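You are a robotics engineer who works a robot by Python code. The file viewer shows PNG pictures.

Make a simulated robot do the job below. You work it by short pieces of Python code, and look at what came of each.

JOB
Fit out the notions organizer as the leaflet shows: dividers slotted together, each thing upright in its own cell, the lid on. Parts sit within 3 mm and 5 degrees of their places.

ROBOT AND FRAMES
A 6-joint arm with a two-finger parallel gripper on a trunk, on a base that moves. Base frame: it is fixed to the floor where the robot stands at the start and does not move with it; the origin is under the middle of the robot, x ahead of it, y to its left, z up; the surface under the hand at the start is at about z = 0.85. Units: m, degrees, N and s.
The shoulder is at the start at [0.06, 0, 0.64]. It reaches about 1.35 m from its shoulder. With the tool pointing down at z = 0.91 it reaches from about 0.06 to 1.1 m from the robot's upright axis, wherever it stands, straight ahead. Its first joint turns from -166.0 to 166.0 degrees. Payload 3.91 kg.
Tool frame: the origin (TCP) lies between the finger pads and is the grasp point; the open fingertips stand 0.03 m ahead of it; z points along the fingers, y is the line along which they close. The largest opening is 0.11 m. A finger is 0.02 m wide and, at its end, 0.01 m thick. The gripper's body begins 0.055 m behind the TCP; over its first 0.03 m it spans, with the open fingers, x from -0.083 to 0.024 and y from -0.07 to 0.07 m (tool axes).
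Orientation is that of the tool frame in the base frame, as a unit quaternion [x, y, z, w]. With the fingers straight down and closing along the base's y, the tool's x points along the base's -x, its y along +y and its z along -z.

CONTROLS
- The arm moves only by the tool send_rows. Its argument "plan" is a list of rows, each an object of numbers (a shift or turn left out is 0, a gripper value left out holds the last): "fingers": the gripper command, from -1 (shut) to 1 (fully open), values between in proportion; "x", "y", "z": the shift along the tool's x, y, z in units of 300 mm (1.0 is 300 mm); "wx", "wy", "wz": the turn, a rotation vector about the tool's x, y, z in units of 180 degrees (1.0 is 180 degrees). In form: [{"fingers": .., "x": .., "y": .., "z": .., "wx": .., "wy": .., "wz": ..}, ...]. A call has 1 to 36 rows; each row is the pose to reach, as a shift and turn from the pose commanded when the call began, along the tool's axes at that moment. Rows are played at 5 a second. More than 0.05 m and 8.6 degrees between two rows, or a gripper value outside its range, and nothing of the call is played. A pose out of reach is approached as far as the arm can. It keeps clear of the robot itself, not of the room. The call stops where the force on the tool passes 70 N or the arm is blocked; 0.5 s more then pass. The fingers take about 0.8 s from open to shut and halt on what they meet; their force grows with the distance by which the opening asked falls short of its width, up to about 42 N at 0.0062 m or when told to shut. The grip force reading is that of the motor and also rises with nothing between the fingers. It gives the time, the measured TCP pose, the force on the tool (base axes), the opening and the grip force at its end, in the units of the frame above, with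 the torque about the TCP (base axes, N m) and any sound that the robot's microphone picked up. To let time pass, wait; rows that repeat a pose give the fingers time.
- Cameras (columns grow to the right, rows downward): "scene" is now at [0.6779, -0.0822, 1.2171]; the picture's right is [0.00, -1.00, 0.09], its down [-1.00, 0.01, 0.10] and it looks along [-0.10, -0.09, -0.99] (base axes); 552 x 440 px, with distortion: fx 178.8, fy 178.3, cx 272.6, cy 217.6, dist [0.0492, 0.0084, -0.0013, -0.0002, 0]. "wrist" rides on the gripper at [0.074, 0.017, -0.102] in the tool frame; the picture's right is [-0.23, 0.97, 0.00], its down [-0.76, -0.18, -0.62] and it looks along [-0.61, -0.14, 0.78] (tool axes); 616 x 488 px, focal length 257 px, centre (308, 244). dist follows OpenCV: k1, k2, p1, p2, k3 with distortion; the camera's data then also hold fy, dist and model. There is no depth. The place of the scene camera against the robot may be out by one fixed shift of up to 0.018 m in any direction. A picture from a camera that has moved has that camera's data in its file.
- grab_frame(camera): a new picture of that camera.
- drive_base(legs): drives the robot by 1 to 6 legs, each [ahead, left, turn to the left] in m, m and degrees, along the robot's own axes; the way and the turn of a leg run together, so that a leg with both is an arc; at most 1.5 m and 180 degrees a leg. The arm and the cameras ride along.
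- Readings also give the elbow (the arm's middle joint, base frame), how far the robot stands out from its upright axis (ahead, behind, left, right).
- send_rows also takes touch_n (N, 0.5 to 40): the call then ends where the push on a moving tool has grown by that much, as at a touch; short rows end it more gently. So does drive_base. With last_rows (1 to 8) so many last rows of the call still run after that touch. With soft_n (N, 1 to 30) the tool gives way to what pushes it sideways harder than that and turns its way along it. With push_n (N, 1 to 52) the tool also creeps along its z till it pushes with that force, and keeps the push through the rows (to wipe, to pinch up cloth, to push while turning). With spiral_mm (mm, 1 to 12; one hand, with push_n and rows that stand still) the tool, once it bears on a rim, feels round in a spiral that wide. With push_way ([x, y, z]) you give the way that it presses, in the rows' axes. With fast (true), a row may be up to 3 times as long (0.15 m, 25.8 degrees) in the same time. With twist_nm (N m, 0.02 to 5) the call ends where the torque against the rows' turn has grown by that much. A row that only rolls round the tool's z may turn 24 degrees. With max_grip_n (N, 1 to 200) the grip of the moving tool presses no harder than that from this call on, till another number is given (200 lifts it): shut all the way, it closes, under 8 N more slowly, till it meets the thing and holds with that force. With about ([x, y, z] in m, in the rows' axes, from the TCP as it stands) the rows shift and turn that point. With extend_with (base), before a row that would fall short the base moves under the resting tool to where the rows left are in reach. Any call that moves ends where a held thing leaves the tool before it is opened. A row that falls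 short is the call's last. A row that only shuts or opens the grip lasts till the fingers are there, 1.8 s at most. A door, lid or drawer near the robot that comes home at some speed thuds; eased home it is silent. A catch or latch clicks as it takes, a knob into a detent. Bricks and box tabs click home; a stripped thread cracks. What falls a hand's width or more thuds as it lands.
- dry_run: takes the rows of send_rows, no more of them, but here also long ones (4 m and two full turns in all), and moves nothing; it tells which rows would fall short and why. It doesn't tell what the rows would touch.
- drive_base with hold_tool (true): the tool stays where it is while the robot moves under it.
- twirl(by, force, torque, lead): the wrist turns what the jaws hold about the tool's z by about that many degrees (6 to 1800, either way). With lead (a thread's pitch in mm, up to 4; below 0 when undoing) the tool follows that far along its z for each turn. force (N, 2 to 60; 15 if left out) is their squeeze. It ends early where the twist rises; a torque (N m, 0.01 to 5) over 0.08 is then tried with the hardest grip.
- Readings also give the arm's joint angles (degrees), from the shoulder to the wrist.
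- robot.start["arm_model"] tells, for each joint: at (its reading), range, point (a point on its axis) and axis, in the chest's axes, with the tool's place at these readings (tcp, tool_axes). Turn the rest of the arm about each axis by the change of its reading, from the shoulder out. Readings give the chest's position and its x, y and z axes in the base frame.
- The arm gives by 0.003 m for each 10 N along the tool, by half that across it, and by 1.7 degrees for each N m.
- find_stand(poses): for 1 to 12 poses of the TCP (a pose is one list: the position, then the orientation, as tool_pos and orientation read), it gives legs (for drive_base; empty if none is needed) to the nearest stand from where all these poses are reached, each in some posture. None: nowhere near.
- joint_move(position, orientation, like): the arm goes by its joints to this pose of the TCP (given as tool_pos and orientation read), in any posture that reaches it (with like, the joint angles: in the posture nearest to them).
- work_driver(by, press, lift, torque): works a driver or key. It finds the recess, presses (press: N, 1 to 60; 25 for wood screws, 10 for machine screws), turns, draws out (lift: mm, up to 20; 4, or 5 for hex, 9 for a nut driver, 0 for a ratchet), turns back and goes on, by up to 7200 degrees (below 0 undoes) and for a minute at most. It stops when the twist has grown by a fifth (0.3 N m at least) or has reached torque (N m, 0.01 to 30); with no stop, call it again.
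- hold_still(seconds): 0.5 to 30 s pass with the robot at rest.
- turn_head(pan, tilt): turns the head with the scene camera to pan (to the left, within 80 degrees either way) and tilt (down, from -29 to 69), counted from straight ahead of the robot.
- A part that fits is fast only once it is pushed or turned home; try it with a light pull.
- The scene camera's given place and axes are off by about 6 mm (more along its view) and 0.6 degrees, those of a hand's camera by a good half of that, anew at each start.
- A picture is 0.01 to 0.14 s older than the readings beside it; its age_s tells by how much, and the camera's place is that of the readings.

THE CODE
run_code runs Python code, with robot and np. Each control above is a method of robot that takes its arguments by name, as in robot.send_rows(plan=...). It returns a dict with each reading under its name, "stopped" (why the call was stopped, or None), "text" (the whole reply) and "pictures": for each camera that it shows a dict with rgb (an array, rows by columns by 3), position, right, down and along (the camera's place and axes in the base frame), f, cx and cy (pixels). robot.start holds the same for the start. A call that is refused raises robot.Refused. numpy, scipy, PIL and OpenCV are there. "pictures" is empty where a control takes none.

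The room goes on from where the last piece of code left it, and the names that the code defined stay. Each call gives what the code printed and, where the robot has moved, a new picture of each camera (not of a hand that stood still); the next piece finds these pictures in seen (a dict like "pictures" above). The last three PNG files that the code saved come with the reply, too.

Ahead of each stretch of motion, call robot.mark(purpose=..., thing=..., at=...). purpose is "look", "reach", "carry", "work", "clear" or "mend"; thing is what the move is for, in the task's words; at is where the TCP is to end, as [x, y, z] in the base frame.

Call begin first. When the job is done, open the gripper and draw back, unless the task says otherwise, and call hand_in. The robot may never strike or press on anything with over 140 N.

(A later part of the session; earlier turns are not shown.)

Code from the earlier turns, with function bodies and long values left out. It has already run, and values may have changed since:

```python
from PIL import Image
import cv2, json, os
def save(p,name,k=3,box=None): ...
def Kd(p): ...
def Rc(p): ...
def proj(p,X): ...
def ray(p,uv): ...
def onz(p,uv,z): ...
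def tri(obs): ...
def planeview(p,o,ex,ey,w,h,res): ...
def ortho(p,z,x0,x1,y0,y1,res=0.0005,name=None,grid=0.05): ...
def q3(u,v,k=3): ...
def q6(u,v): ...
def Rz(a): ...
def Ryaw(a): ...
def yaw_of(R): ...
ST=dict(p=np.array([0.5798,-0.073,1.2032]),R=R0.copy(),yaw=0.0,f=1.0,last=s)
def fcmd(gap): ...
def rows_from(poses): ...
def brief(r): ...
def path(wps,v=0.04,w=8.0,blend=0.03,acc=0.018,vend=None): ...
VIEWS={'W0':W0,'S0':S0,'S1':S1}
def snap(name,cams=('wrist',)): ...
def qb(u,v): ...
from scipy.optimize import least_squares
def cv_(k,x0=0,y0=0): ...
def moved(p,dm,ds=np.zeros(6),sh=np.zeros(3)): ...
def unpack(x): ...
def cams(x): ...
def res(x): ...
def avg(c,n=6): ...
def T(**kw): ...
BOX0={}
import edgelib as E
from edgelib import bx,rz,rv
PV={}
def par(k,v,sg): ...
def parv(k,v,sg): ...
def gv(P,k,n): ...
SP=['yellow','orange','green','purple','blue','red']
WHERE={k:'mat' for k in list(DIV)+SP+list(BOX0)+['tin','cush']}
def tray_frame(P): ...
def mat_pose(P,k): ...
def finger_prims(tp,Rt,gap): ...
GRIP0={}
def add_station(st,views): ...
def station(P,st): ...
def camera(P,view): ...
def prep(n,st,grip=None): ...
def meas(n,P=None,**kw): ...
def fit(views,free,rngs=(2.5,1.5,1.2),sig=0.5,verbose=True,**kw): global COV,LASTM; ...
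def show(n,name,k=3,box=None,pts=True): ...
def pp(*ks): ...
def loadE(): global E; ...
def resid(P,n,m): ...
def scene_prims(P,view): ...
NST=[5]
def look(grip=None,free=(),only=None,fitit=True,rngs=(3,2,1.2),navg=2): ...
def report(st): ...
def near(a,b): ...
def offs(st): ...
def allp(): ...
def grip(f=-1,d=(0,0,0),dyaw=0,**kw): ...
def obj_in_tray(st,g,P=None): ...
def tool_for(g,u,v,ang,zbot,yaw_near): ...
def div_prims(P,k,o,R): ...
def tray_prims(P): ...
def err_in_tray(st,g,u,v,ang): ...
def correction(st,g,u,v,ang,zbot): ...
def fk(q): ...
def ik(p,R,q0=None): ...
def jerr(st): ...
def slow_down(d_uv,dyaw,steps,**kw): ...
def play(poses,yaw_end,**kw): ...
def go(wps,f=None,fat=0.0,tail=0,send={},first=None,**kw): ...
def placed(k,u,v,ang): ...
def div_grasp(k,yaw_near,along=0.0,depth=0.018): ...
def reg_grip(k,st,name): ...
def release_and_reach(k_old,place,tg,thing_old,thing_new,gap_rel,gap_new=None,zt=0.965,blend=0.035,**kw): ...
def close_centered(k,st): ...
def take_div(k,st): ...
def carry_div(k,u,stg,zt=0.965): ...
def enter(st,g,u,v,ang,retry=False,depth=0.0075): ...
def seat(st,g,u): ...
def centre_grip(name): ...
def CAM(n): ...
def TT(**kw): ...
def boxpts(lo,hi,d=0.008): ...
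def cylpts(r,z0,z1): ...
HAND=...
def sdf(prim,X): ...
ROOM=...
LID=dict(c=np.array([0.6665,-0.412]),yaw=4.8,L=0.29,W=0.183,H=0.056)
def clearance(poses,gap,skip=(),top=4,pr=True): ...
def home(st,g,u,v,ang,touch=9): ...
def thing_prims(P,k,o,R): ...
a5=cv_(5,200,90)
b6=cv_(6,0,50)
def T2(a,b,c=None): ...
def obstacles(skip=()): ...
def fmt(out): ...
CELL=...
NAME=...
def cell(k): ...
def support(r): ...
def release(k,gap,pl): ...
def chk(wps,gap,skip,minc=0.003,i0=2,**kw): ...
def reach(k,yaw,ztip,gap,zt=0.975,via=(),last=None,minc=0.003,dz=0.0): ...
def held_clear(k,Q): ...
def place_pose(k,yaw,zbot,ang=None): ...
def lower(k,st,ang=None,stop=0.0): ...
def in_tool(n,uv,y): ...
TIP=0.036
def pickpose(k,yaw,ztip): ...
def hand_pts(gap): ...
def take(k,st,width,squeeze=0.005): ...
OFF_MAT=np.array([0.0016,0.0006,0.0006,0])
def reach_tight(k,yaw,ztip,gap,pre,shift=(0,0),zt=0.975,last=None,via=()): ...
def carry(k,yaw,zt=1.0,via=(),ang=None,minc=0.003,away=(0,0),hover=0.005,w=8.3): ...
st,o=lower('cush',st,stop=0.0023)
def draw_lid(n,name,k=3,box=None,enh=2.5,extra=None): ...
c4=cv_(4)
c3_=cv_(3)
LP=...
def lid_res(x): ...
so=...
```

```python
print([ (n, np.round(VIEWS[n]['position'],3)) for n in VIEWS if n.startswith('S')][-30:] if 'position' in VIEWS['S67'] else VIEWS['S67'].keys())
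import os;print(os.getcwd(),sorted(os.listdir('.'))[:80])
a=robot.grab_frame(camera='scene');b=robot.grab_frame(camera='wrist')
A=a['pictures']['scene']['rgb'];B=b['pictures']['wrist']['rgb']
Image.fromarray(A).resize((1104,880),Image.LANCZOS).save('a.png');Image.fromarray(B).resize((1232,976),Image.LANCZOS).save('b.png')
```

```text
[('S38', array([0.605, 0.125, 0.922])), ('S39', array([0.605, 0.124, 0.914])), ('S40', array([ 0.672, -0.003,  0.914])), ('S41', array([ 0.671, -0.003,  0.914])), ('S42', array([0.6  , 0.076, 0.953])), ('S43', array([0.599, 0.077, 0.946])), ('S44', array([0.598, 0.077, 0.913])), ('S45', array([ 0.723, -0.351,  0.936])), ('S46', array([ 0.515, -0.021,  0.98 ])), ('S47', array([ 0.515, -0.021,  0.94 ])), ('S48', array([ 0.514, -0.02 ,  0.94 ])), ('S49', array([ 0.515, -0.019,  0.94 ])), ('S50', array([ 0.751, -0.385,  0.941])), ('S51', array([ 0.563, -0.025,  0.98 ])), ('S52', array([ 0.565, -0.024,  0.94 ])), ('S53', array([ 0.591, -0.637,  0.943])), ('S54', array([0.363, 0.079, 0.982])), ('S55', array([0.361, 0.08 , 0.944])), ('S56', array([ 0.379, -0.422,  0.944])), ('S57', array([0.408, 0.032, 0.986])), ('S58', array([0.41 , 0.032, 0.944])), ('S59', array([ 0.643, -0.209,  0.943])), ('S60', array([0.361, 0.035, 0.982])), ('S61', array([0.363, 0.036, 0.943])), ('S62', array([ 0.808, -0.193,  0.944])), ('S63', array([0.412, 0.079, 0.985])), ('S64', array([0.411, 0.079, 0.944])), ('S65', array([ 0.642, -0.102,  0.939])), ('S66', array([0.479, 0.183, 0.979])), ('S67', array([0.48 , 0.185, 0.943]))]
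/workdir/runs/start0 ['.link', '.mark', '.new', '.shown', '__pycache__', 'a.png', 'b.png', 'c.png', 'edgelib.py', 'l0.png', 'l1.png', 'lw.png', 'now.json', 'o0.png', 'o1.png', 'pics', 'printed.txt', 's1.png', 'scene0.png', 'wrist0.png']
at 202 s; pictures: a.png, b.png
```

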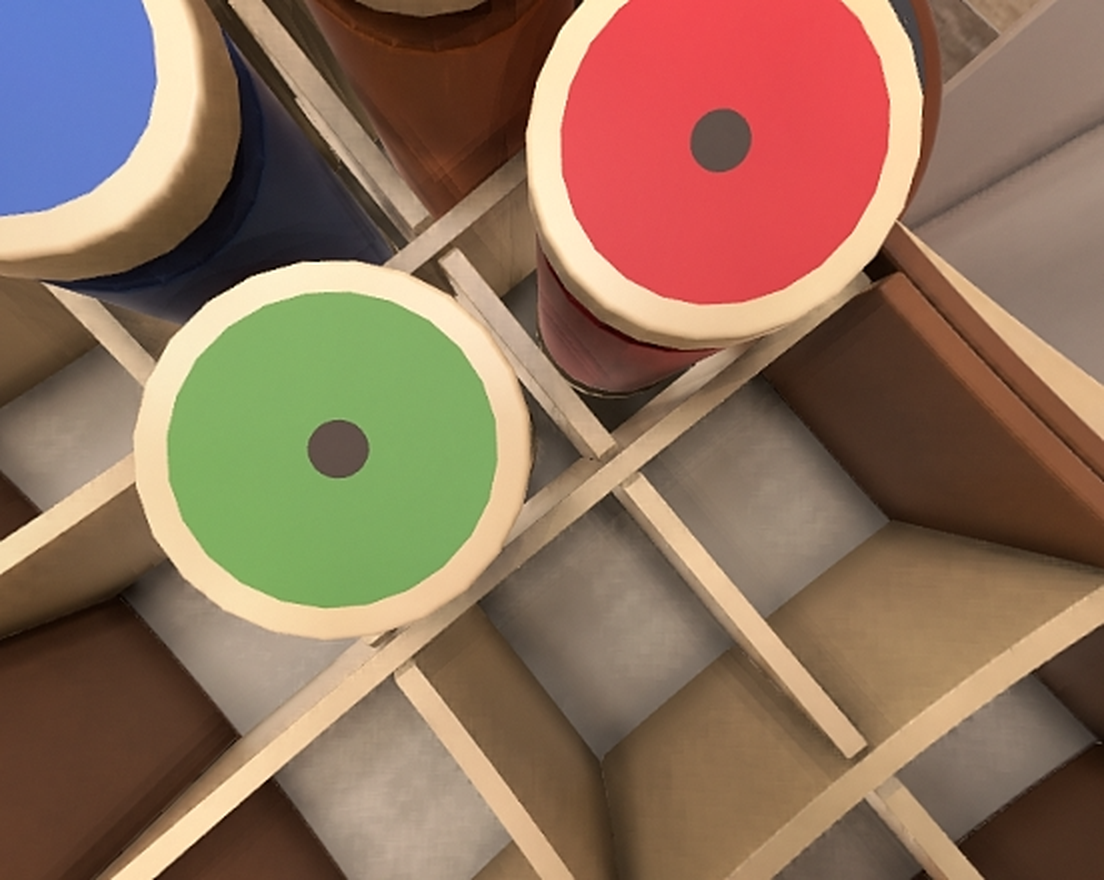

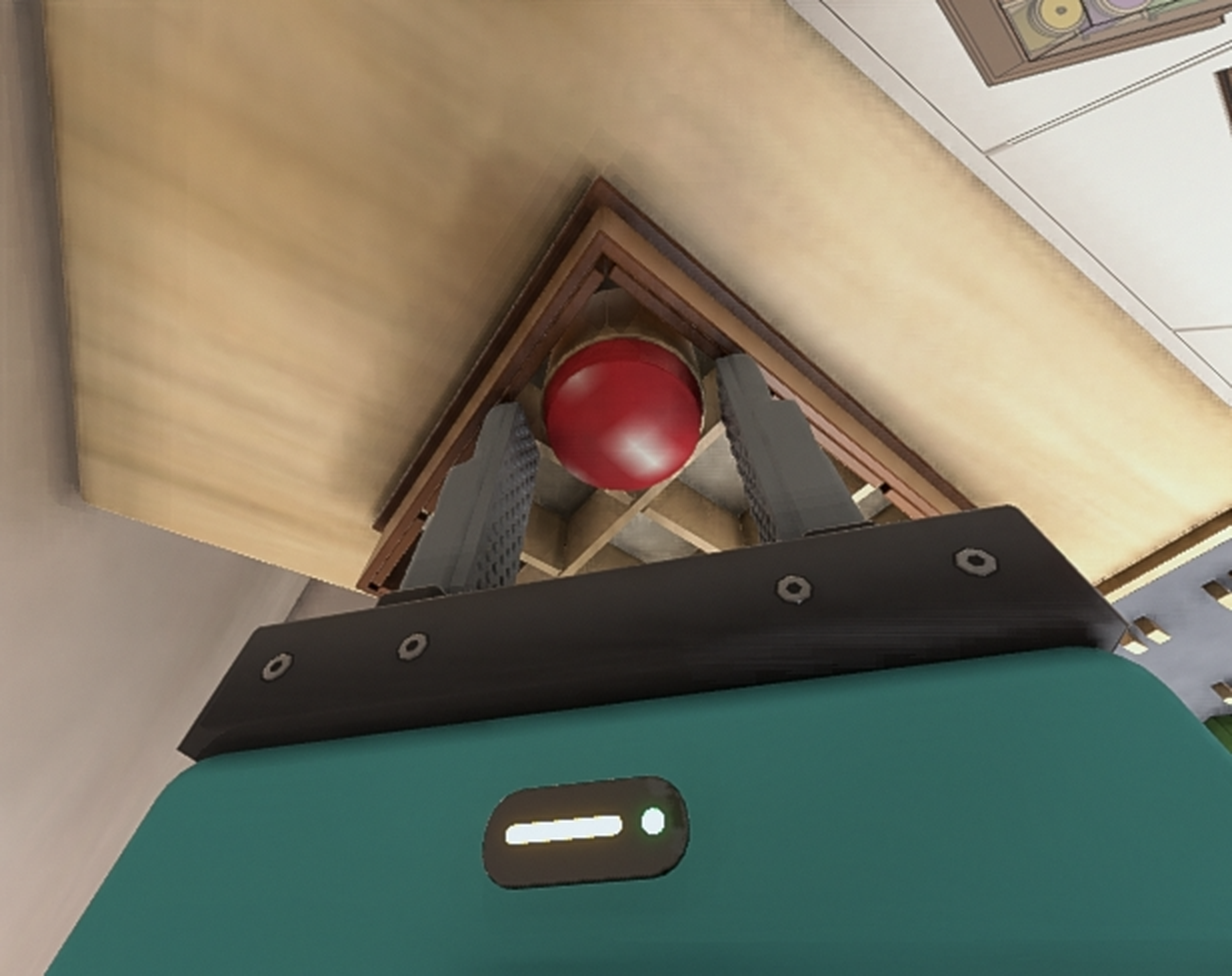

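View /workdir/runs/start0/l0.png

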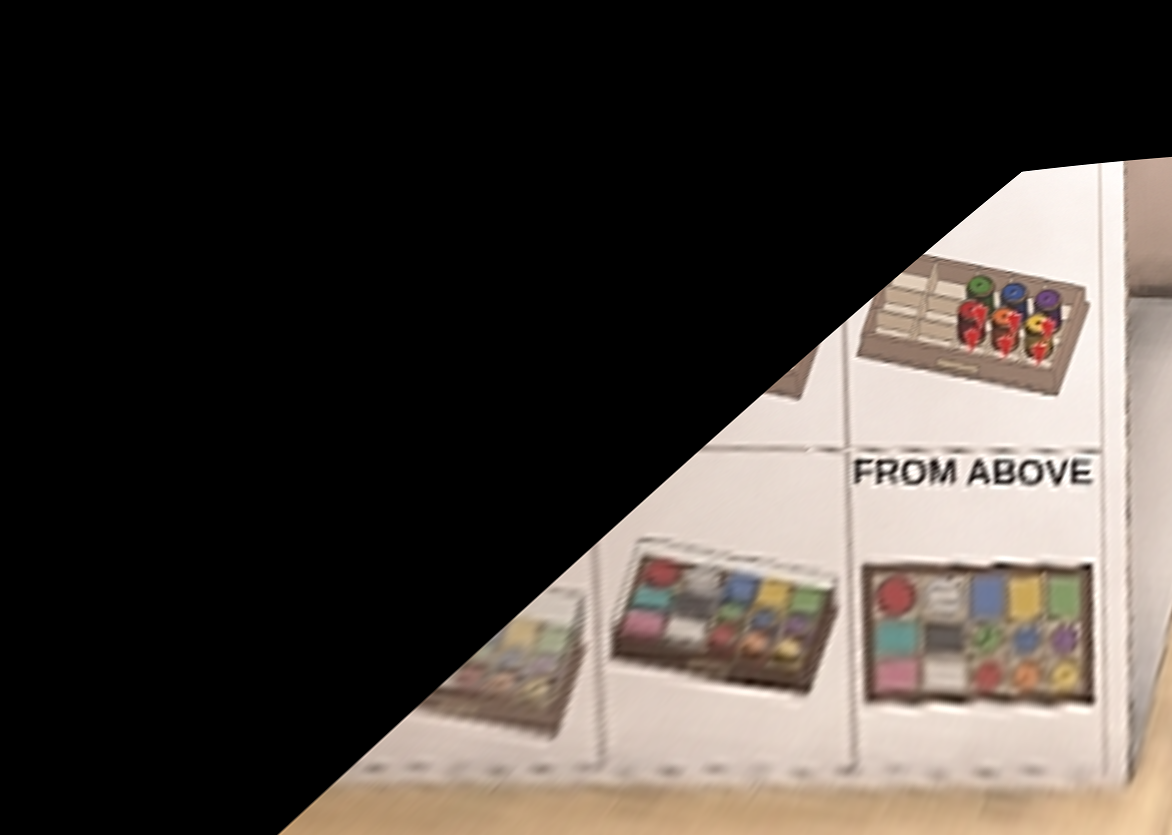

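View /workdir/runs/start0/l1.png

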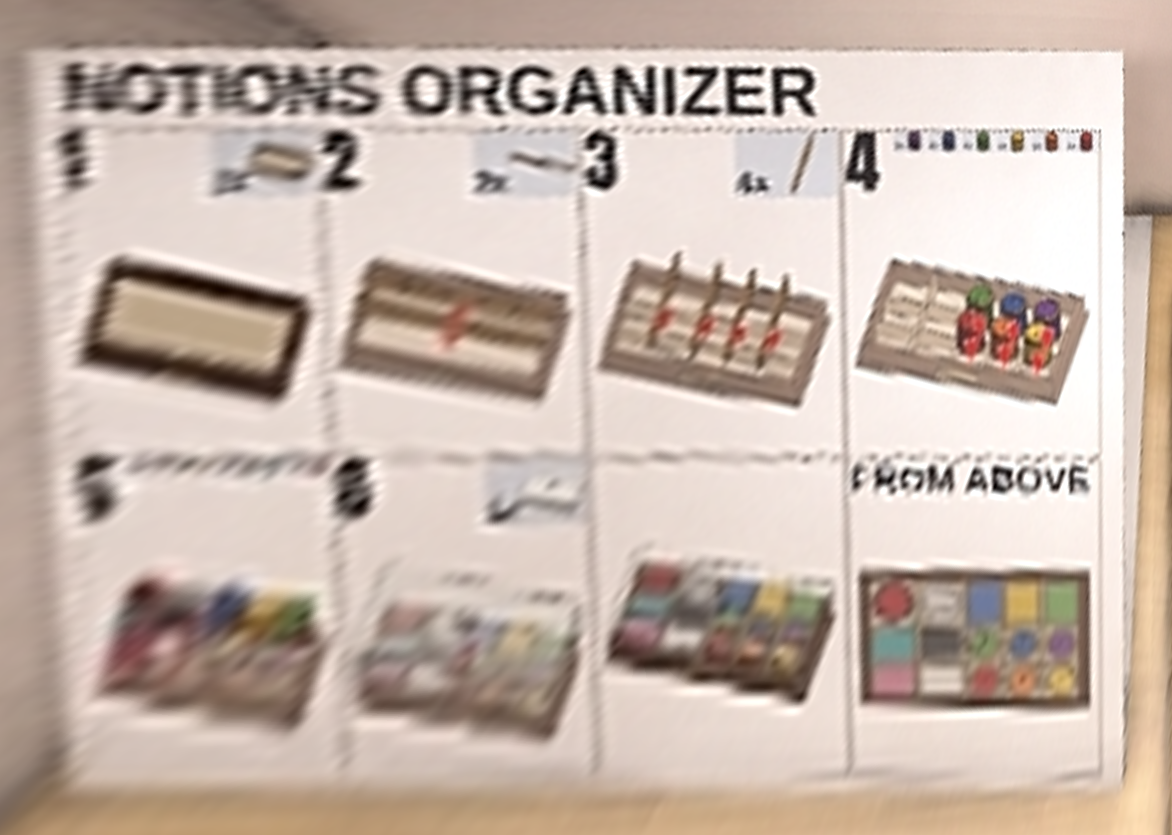

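View /workdir/runs/start0/lw.png

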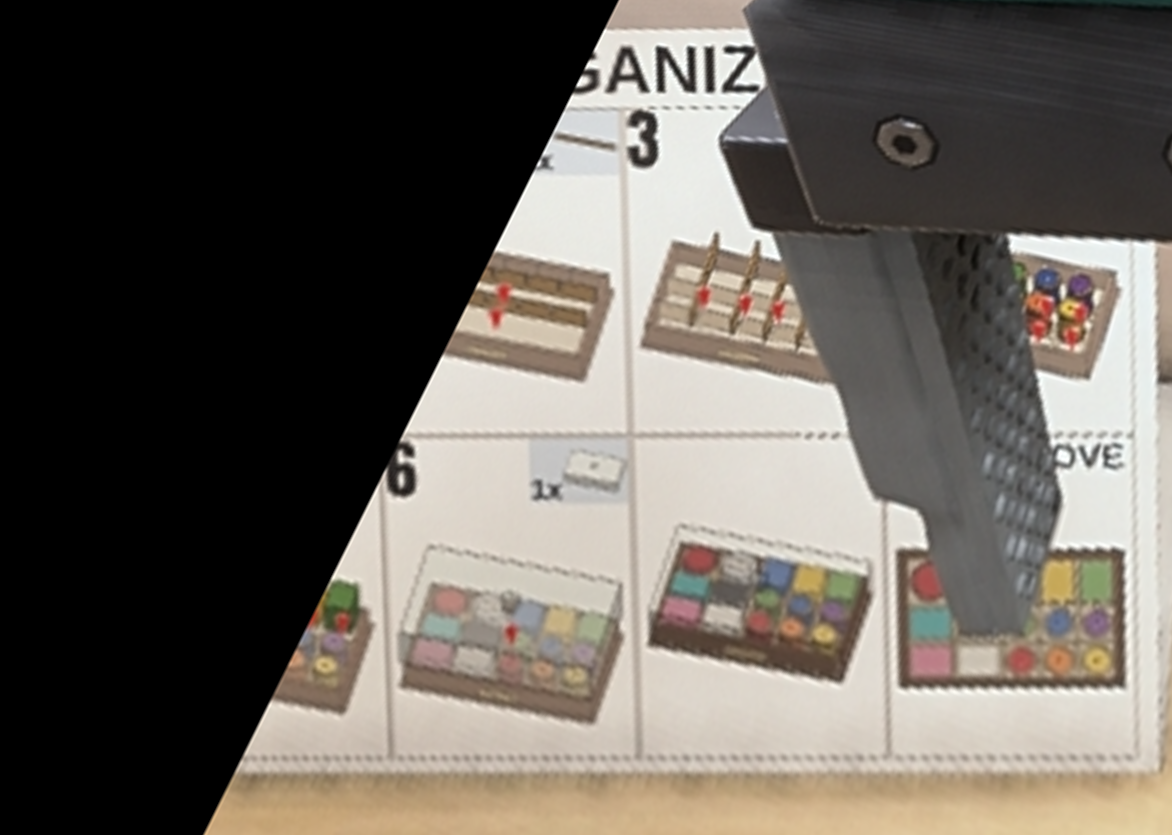

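View /workdir/runs/start0/scene0.png

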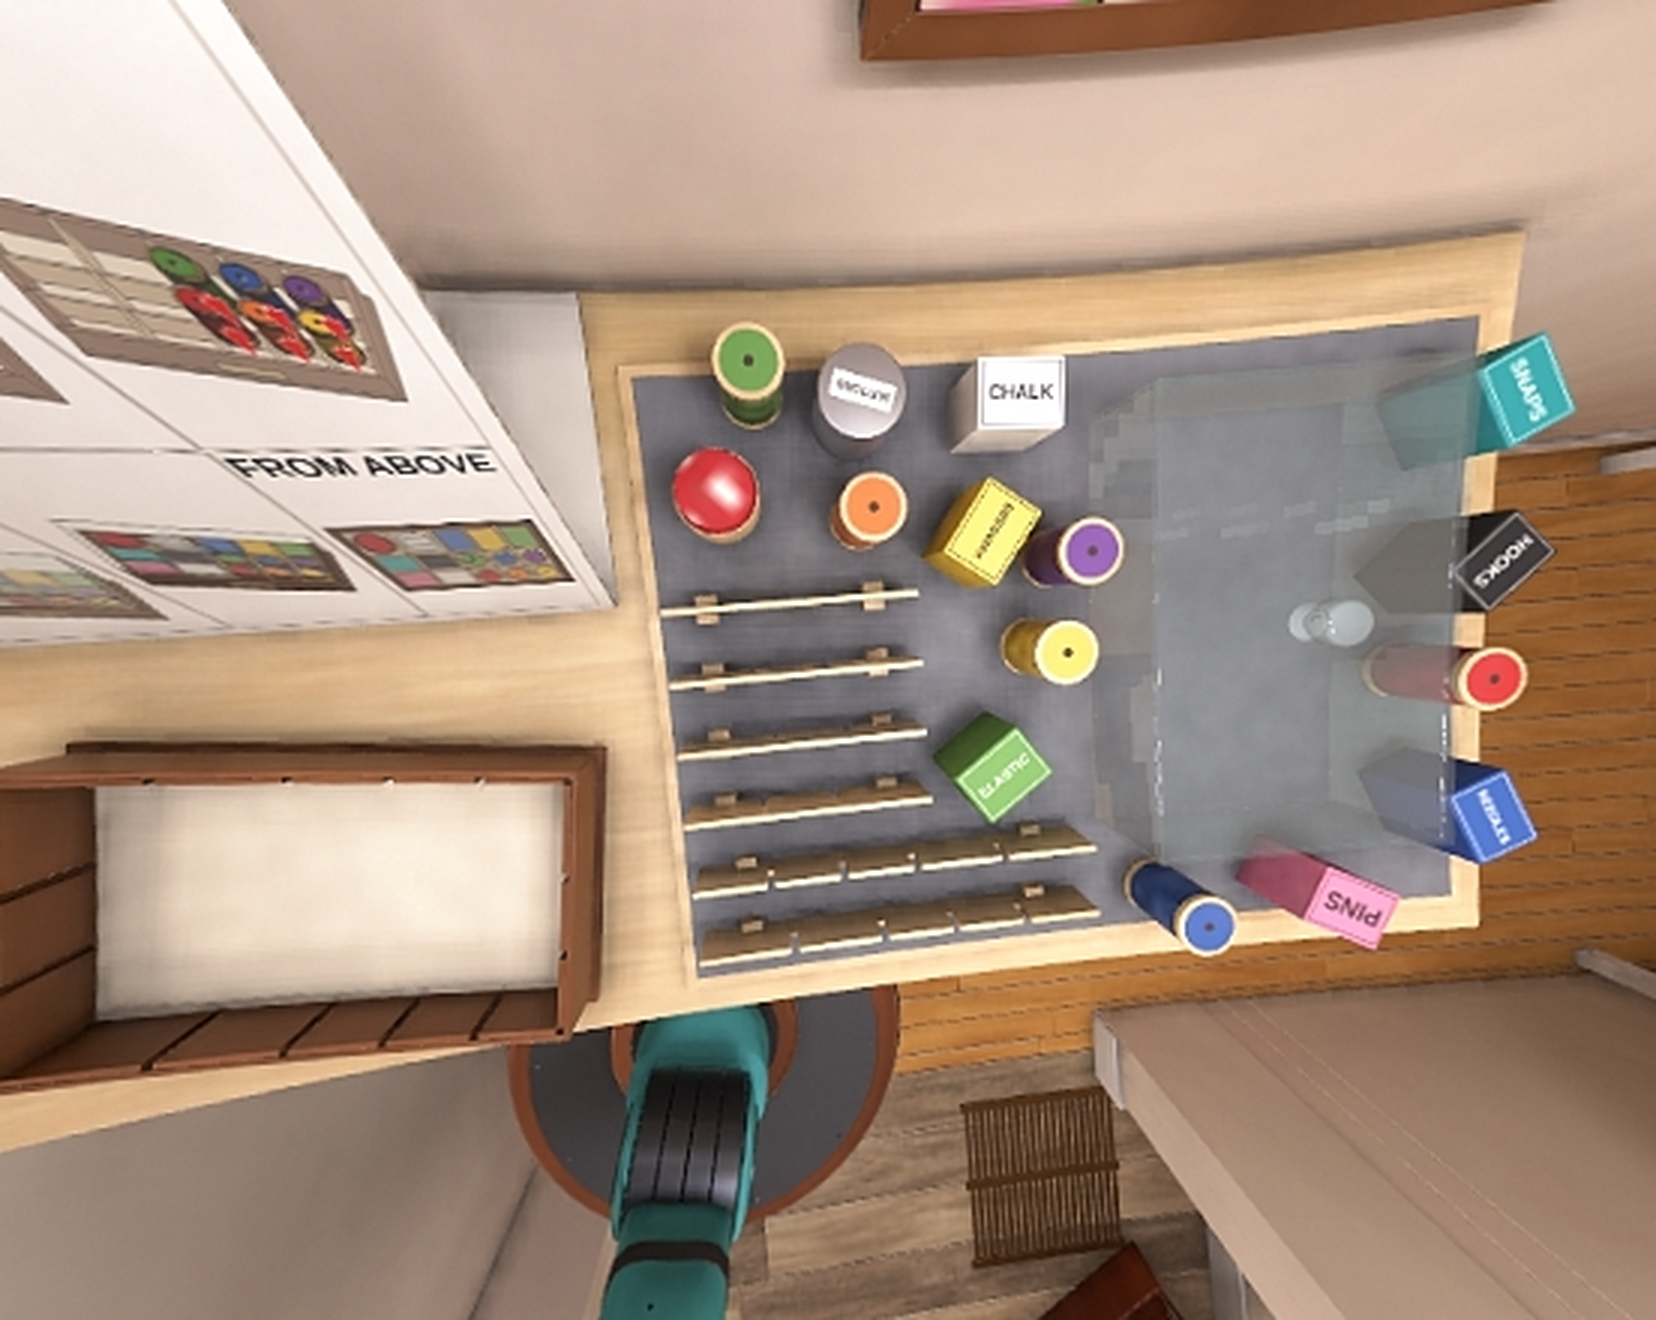

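```python
for zt_,gap,sh in [(0.039,0.049,0),(0.039,0.046,0),(0.0395,0.046,0.003),(0.0395,0.047,0.004)]:
    q=pickpose('needles',-151.8,zt_);q[:2]+=sh*np.array([np.cos(np.radians(-151.8)),np.sin(np.radians(-151.8))])
    print(zt_,gap,sh);clearance([q+[0,0,a,0] for a in (0,0.005,0.01,0.02,0.04)],gap,skip=['needles'])
print({k:(P.min(0).round(3),P.max(0).round(3)) for k,P in HAND.items()})
```

```text
0.039 0.049 0
  clearance mm: [('finger', 'lid', np.float64(2.7)), ('finger', 'pins', np.float64(31.9)), ('rail', 'lid', np.float64(69.7))]
0.039 0.046 0
  clearance mm: [('finger', 'lid', np.float64(2.9)), ('finger', 'pins', np.float64(33.2)), ('rail', 'lid', np.float64(69.7))]
0.0395 0.046 0.003
  clearance mm: [('finger', 'lid', np.float64(3.9)), ('finger', 'pins', np.float64(32.9)), ('rail', 'lid', np.float64(70.2))]
0.0395 0.047 0.004
  clearance mm: [('finger', 'lid', np.float64(4.0)), ('finger', 'pins', np.float64(32.3)), ('rail', 'lid', np.float64(70.2))]
{'head': (array([-0.128, -0.034, -0.18 ]), array([-0.04 ,  0.034, -0.025])), 'rail': (array([-0.024, -0.056, -0.085]), array([ 0.024,  0.056, -0.055])), 'cam': (array([ 0.03 , -0.012, -0.135]), array([ 0.094,  0.036, -0.078])), 'wrist': (array([-0.056, -0.056, -0.27 ]), array([ 0.056,  0.056, -0.09 ]))}
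at 202 s; pictures: none, as the robot has not moved
```

```python
def reach(k,yaw,ztip,gap,zt=0.975,via=(),last=None,minc=0.003,dz=0.0,sx=0.0,touch=None):
    tg=pickpose(k,yaw,ztip);tg[:2]+=sx*np.array([np.cos(np.radians(yaw)),np.sin(np.radians(yaw))])
    c=tg+OFF_MAT+[0,0,dz,0];p=ST['p'].copy()
    wps=[(p[0],p[1],zt,ST['yaw'])]+list(via)+[(c[0],c[1],zt,c[3]),c]
    kw=dict(blend=[0.025]+[0.05]*len(via)+[0.025],vend=0.006,acc=0.015,w=8.3,v=0.045)
    chk(wps,gap,[k]+([last] if last else []),minc,i0=3,**kw)
    robot.mark(purpose='reach',thing=NAME[k],at=[float(a) for a in tg[:3]])
    r=go(wps,f=fcmd(gap),fat=0.3,**kw);support(r)
    st=look(free=[k]);tp,Rt=station(PV,st);o,R=mat_pose(PV,k);print('   thing in tool mm',Rt.T@(o-tp)*1e3);return st
st=reach('needles',-151.8,0.0395,0.047,zt=0.98,last='cush',minc=0.002,sx=0.002)
show('W'+st,'a.png',k=2);show('S'+st,'b.png',k=2)
```

```text
path 24 rows; finger/lid:4 finger/pins:33 finger/green:39 finger/blue:40
t 207.6 pos [0.542, -0.5437, 0.9306] yaw -151.76 zaxis [-0.001   0.0039 -1.    ] F [-0.1, 0.7, 0.1] T [0.01, 0.02, 0.01] gap 0.0471 grip 0.1 stopped None
   ["joints allow a turn about the tool's z of: [60.0, -270.0]"]
   stands out of TCP (np.float64(-151.8), 0.0957, 0.0471)
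{'W68': (349, 0.29), 'S68': (100, 0.23)}
station 68 actual [ 0.5423 -0.5448  0.9302] yaw -151.69 z-axis [-0.0016  0.0047 -1.    ] | cmd-actual [ 1.5325 -0.6898 -1.6252] -0.11 | vs reading [ 0.2158 -0.6633 -0.1478]
   thing in tool mm [ 1.7249  1.8867 77.7182]
at 208 s; pictures: scene, wrist, a.png, b.png
```

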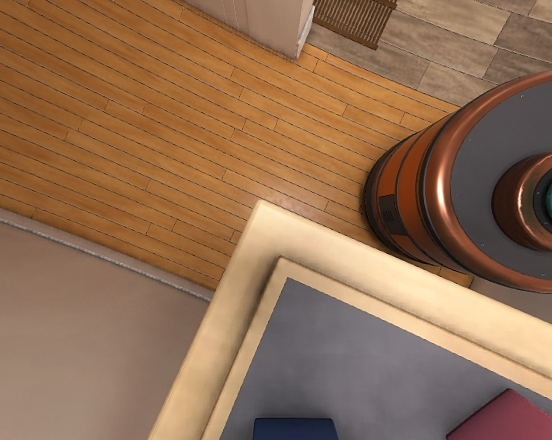

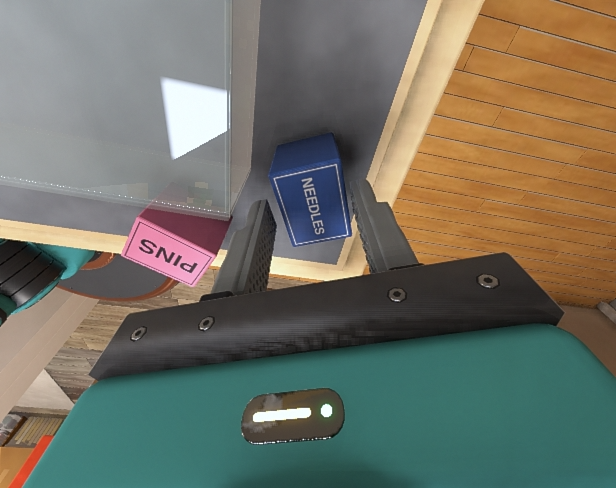

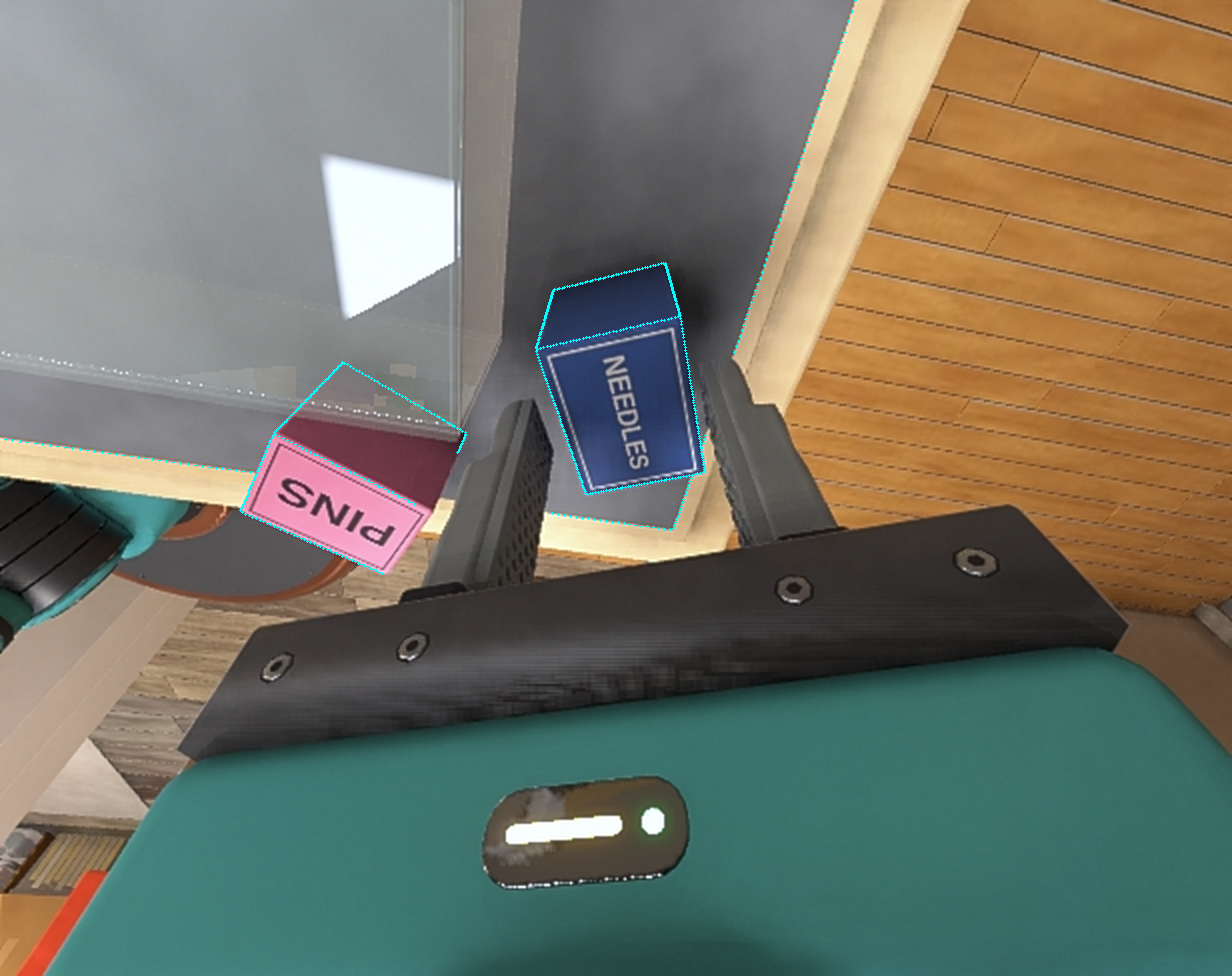

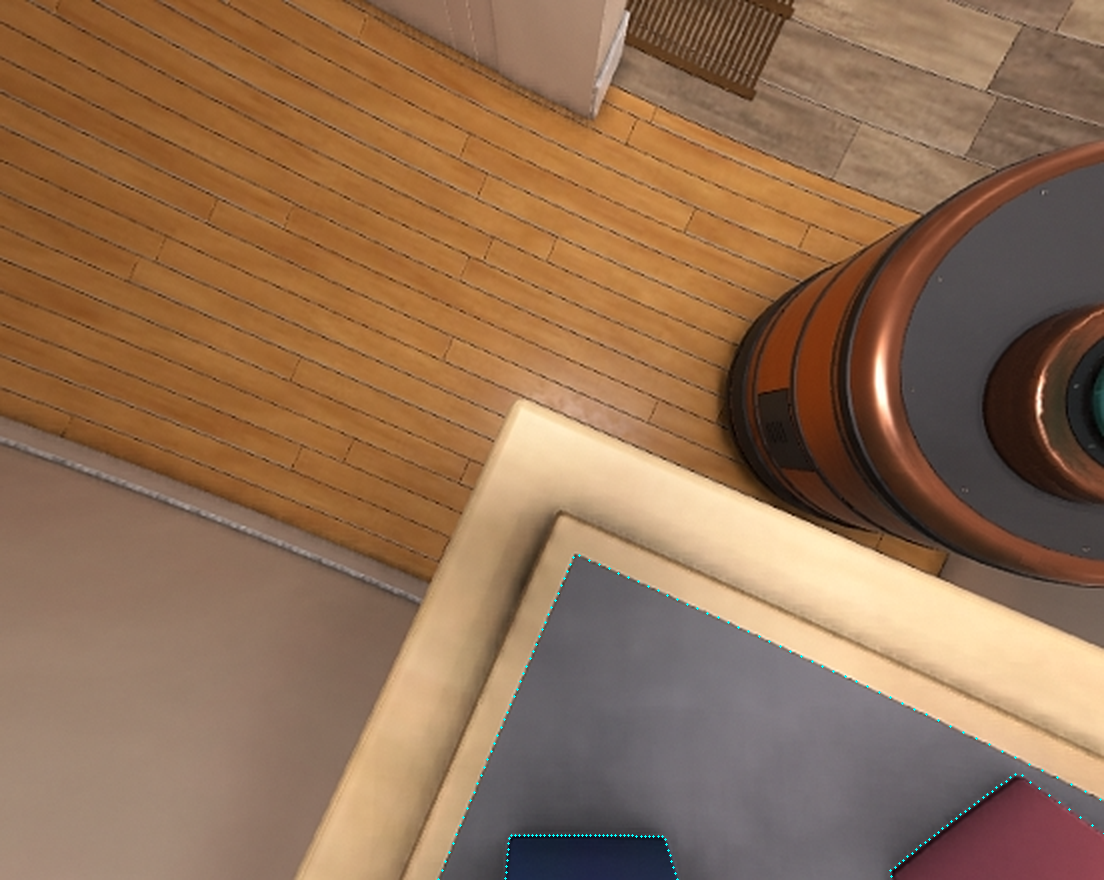

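```python
def take(k,st,width,squeeze=0.005,ztip=None):
    tp,Rt=station(PV,st);o,R=mat_pose(PV,k);g='g_'+k;t=Rt.T@(o-tp);print('   thing in tool mm',t*1e3)
    f=fcmd(width-squeeze);dz=0 if ztip is None else t[2]-TIP-ztip
    if abs(dz)<0.001: dz=0
    if abs(t[1])>0.0014 or abs(t[0])>0.003 or dz:
        d=np.array([0.5*t[0] if abs(t[0])>0.003 else 0,0.9*t[1],dz]);q=ST['p']+ST['R']@d
        r=play([(q,ST['R'],fcmd(width+0.004)),(q,ST['R'],fcmd(width+0.001)),(q,ST['R'],f),(q,ST['R'],f),(q,ST['R'],f)],ST['yaw']);t=t-d;sx=.002
    else: r=grip(f);sx=.001
    Rr=Rt.T@R;a=np.degrees(np.arctan2(Rr[1,0],Rr[0,0]))
    if k in BOX0: a=np.round(a/90)*90
    GRIP0[g]=rz(a)@np.diag([1.,-1,-1]);parv(g,[t[0],0,t[2],0,0,0],[sx,.0005,.001,.01,.01,.01]);WHERE[k]='hand'
    assert abs(r['finger_gap']-width)<0.004 and r['grasp_force']>10,r['finger_gap']
take('needles',st,PV['bw'],ztip=0.0392)
print(GRIP0['g_needles'])
print(place_pose('needles',-2.6,PV['zf'],90))
```

```text
thing in tool mm [ 1.7249  1.8867 77.7182]
t 209.0 pos [0.5429, -0.5458, 0.9278] yaw -151.76 zaxis [-0.0024  0.0015 -1.    ] F [-0.5, 0.4, 1.9] T [0.06, 0.02, 0.0] gap 0.0373 grip 24.8 stopped None
   ['mean force: [0.02, 0.33, 0.97]', "joints allow a turn about the tool's z of: [70.0, -270.0]"]
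[[-1.  0.  0.]
 [ 0.  1.  0.]
 [ 0.  0. -1.]]
[ 0.5494  0.1513  0.9273 -2.6328]
at 209 s; pictures: scene, wrist
```

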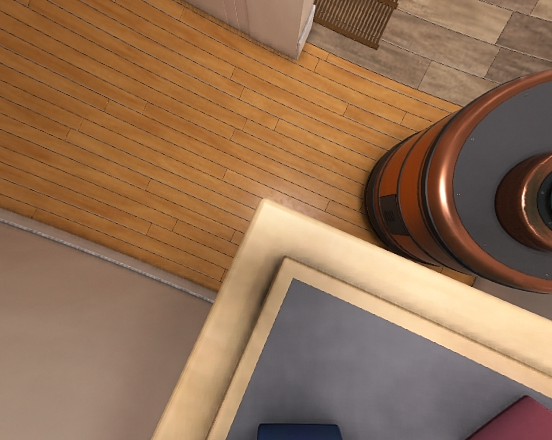

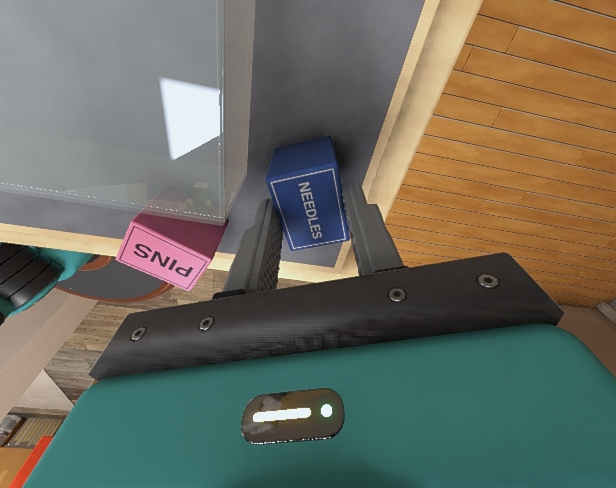

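```python
st=carry('needles',-2.6,zt=1.01,ang=90)
show('W'+st,'a.png',k=2);show('S'+st,'b.png',k=2)
```

```text
path 24 rows; finger/lid:14 finger/blue:40 finger/green:41 finger/pins:44
   held clears [('tray', np.float64(5.4)), ('d2', np.float64(9.5)), ('d3', np.float64(10.0)), ('l1', np.float64(10.5))]
t 214.9 pos [0.5519, 0.1509, 0.9686] yaw -2.98 zaxis [-0.0001 -0.002  -1.    ] F [0.6, 0.2, -0.9] T [0.01, 0.04, 0.02] gap 0.0373 grip 24.1 stopped None
   ["joints allow a turn about the tool's z of: [150.0, -190.0]"]
{'W69': (1827, 0.2), 'S69': (738, 0.55)}
station 69 actual [0.551  0.1506 0.9684] yaw -2.87 z-axis [-0.0017 -0.0017 -1.    ] | cmd-actual [ 0.3307 -0.1317  0.0642] 0.23 | vs reading [-0.3378  0.1057 -0.3804]
g_needles 0.0009(±0.0001) 0.0005(±0.0001) 0.0747(±0.0001) -0.0030(±0.0031) -0.0027(±0.0022) 0.0006(±0.0028)
in tray: du 0.23 dv 2.42 mm  dyaw -0.27  bottom 41.6 mm over floor (rim 35.9) tilt [ 0.07 -0.06]
at 215 s; pictures: scene, wrist, a.png, b.png
```

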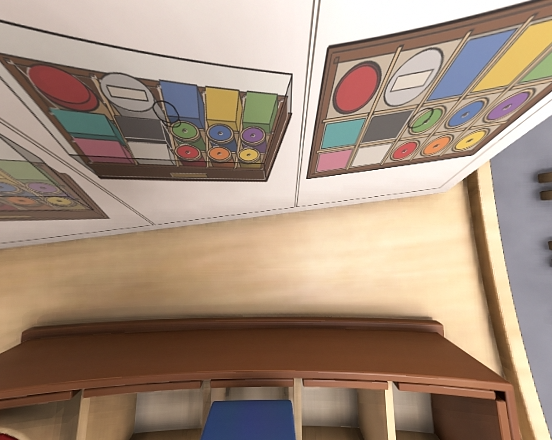

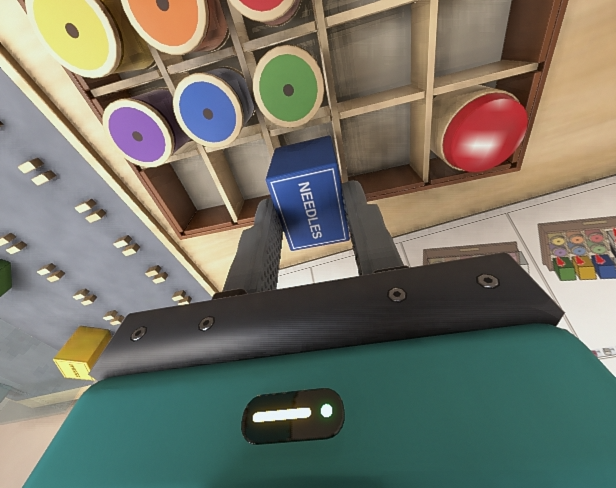

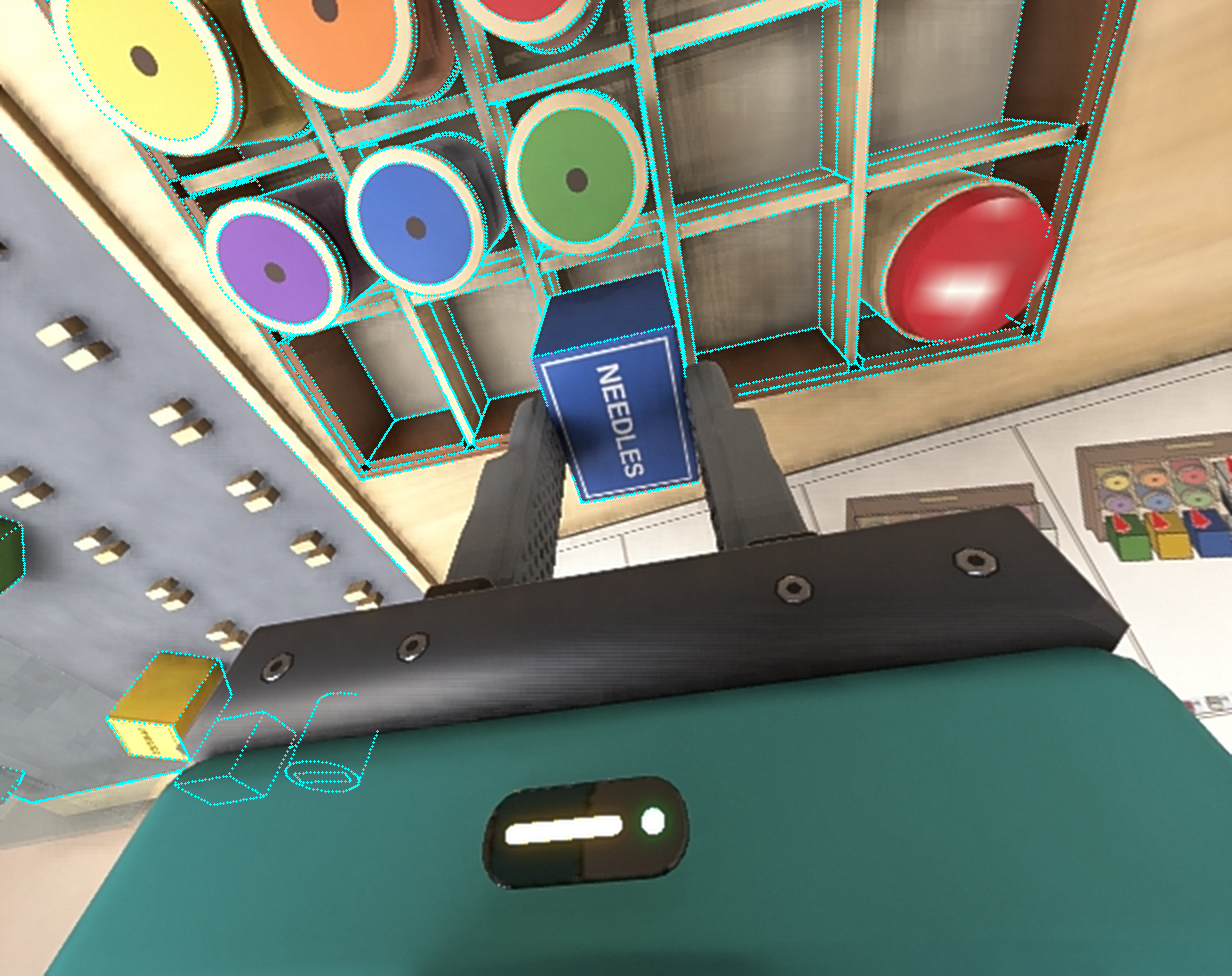

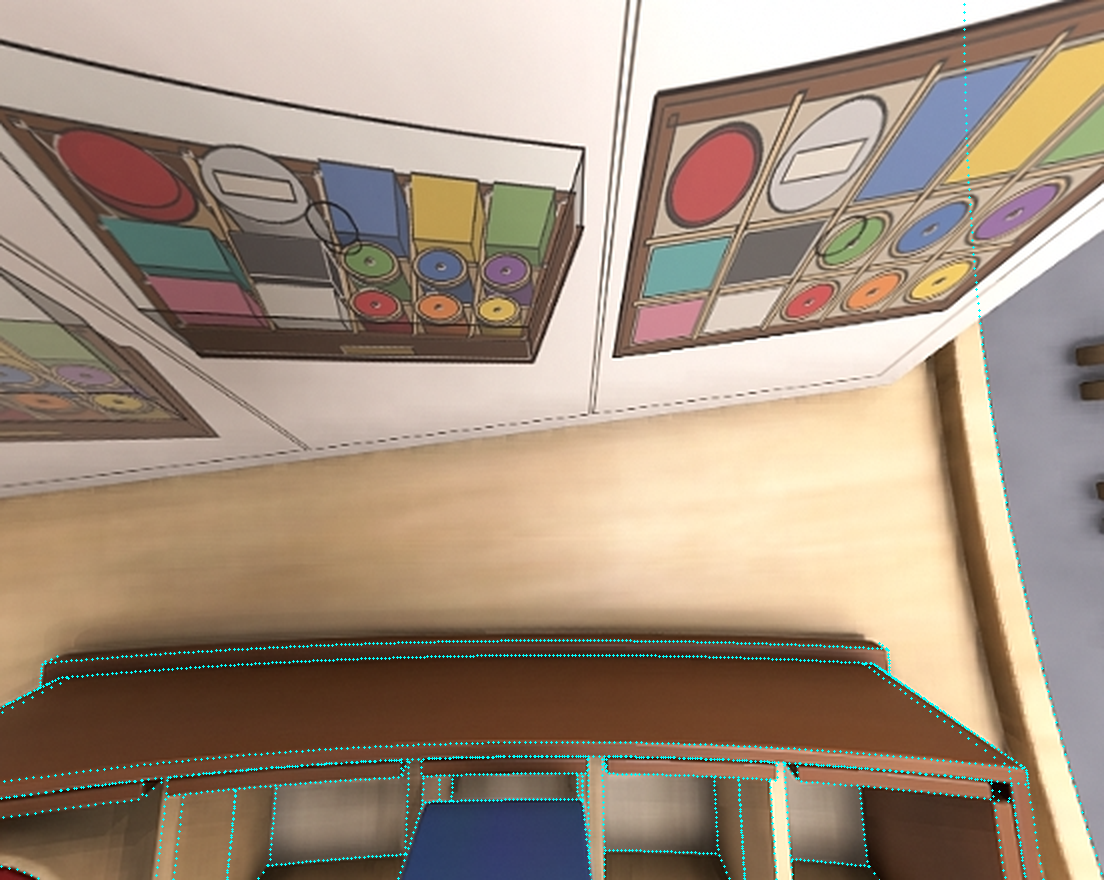

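```python
st,o=lower('needles',st,ang=90)
print(ST['last']['text'][:400])
show('W'+st,'a.png',k=2)
```

```text
t 218.2 pos [0.5487, 0.1513, 0.9267] yaw -2.41 zaxis [-0.0021 -0.004  -1.    ] F [0.3, 0.6, 0.7] T [-0.01, -0.03, 0.01] gap 0.0373 grip 24.9 stopped stopped in row 12: the force on the tool changed by as much as was asked; the commanded pose now lies on the row's line, as far along as the tool got
   ["joints allow a turn about the tool's z of: [150.0, -190.0]", "stopped in row 12: the force on the tool changed by as much as was asked; the commanded pose now lies on the row's line, as far along as the tool got"]
{'W70': (2076, 0.24), 'S70': (216, 0.84)}
station 70 actual [0.5487 0.1517 0.9275] yaw -2.41 z-axis [-0.0019 -0.0043 -1.    ] | cmd-actual [ 0.8121 -1.0223 -0.781 ] 0.04 | vs reading [ 0.0906  0.4628 -0.1673]
in tray: du -0.11 dv 0.86 mm  dyaw 0.46  bottom -0.4 mm over floor (rim 35.9) tilt [-0.03 -0.28]
time_s: 218.2
tool_pos: [0.5487, 0.1513, 0.9267]
orientation: [0.021, 1.0, -0.002, -0.001]
contact_force: [0.3, 0.6, 0.7]
ft_torque: [-0.01, -0.03, 0.01]
finger_gap: 0.0373
grasp_force: 24.9
joint angles: [-17.3, -7.4, 0.0, 112.7, -0.2, 74.8, 19.8]
elbow: [0.0321, -0.009, 1.2334]
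joints allow a turn about the tool's z of: [150.0, -190.0]
robot x, y, heading: [-0.0023, 0.0032, 0.1]
stands out: [0.6
at 218 s; pictures: scene, wrist, a.png
```

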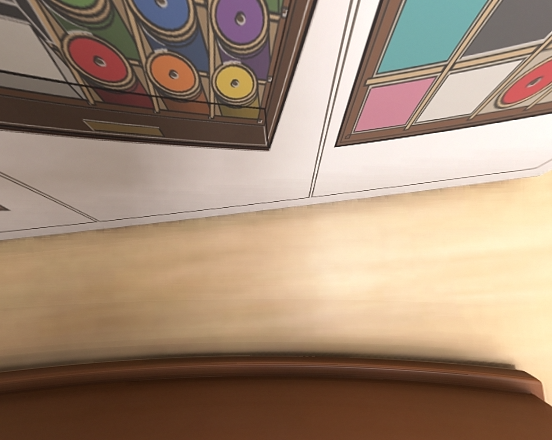

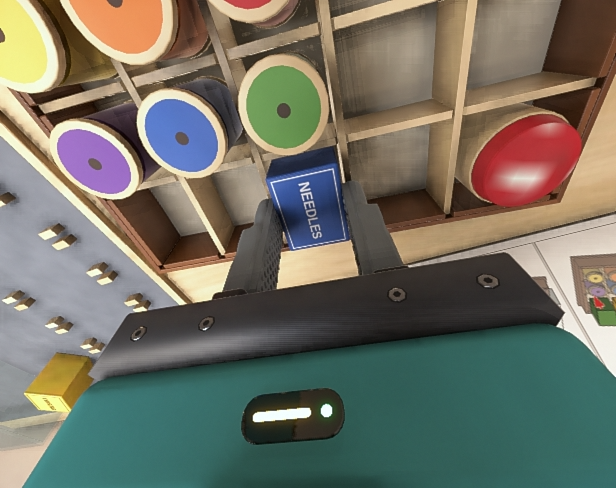

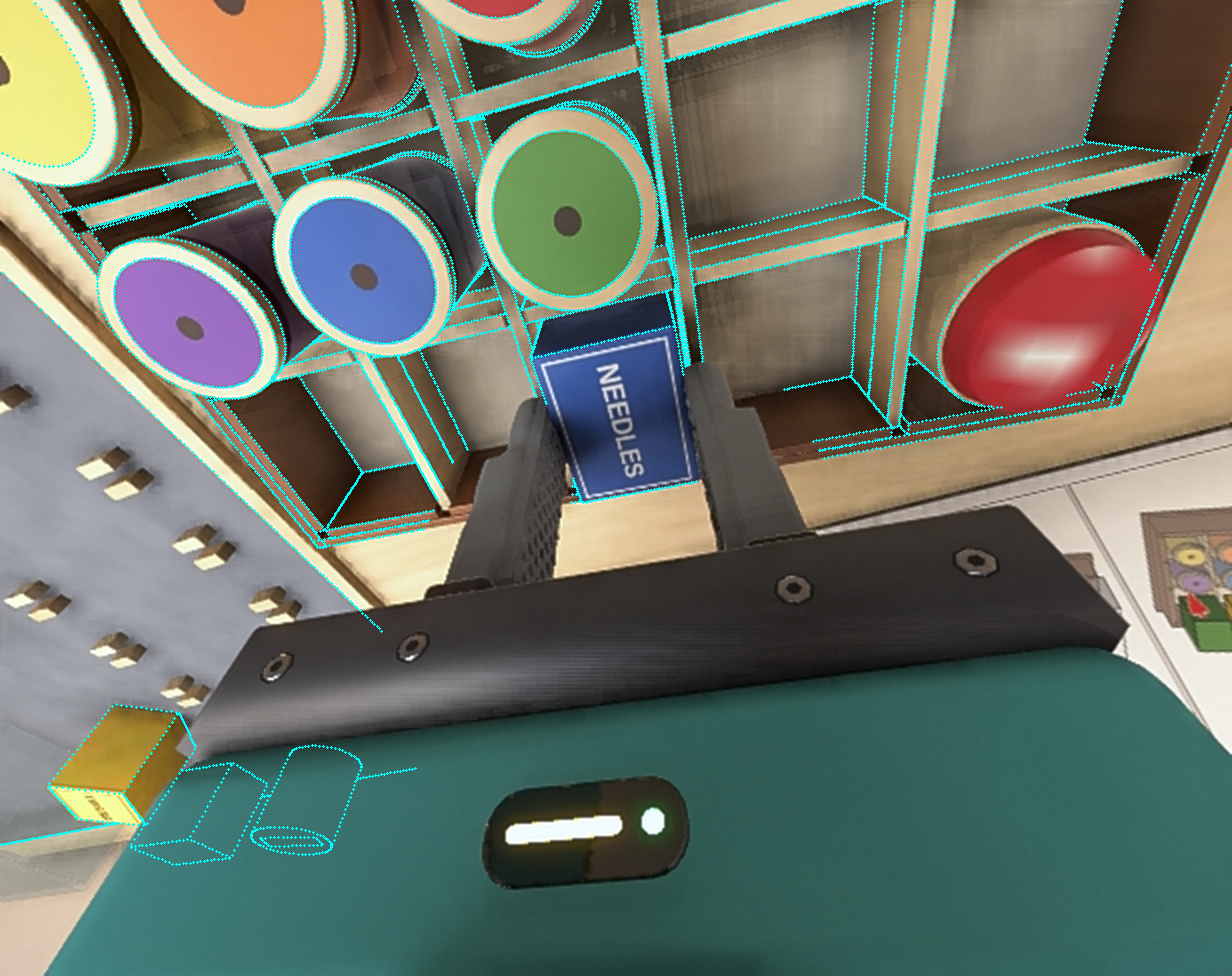

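```python
release('needles',0.049,(o[0],o[1],90.4))
st=reach('elastic',-49.6,0.039,0.049,zt=0.975,last='needles')
show('W'+st,'a.png',k=2)
```

```text
t 218.7 pos [0.5486, 0.1518, 0.9264] yaw -2.41 zaxis [-0.0041 -0.0039 -1.    ] F [0.3, 0.8, -0.5] T [0.03, 0.0, 0.0] gap 0.0493 grip 0.0 stopped None
   ['mean force: [-0.07, -0.24, 0.45]', "joints allow a turn about the tool's z of: [150.0, -190.0]"]
   path 14 rows; head/lid:40 finger/purple:46 head/knob:50 finger/tray:51
t 222.7 pos [0.5732, -0.2326, 0.9289] yaw -49.65 zaxis [ 0.  0. -1.] F [-0.7, 0.4, -0.2] T [0.0, -0.02, 0.04] gap 0.0493 grip 0.0 stopped None
   ["joints allow a turn about the tool's z of: [140.0, -190.0]"]
   stands out of TCP (np.float64(-49.6), 0.1039, 0.0493)
{'W71': (358, 0.28), 'S71': (62, 0.21)}
station 71 actual [ 0.5729 -0.2332  0.9298] yaw -49.65 z-axis [-0.0007 -0.0001 -1.    ] | cmd-actual [ 2.3232 -1.6809 -1.7492] 0.05 | vs reading [ 0.2066 -0.1753  0.2015]
   thing in tool mm [-2.1241 -0.8757 77.3489]
at 223 s; pictures: scene, wrist, a.png
```

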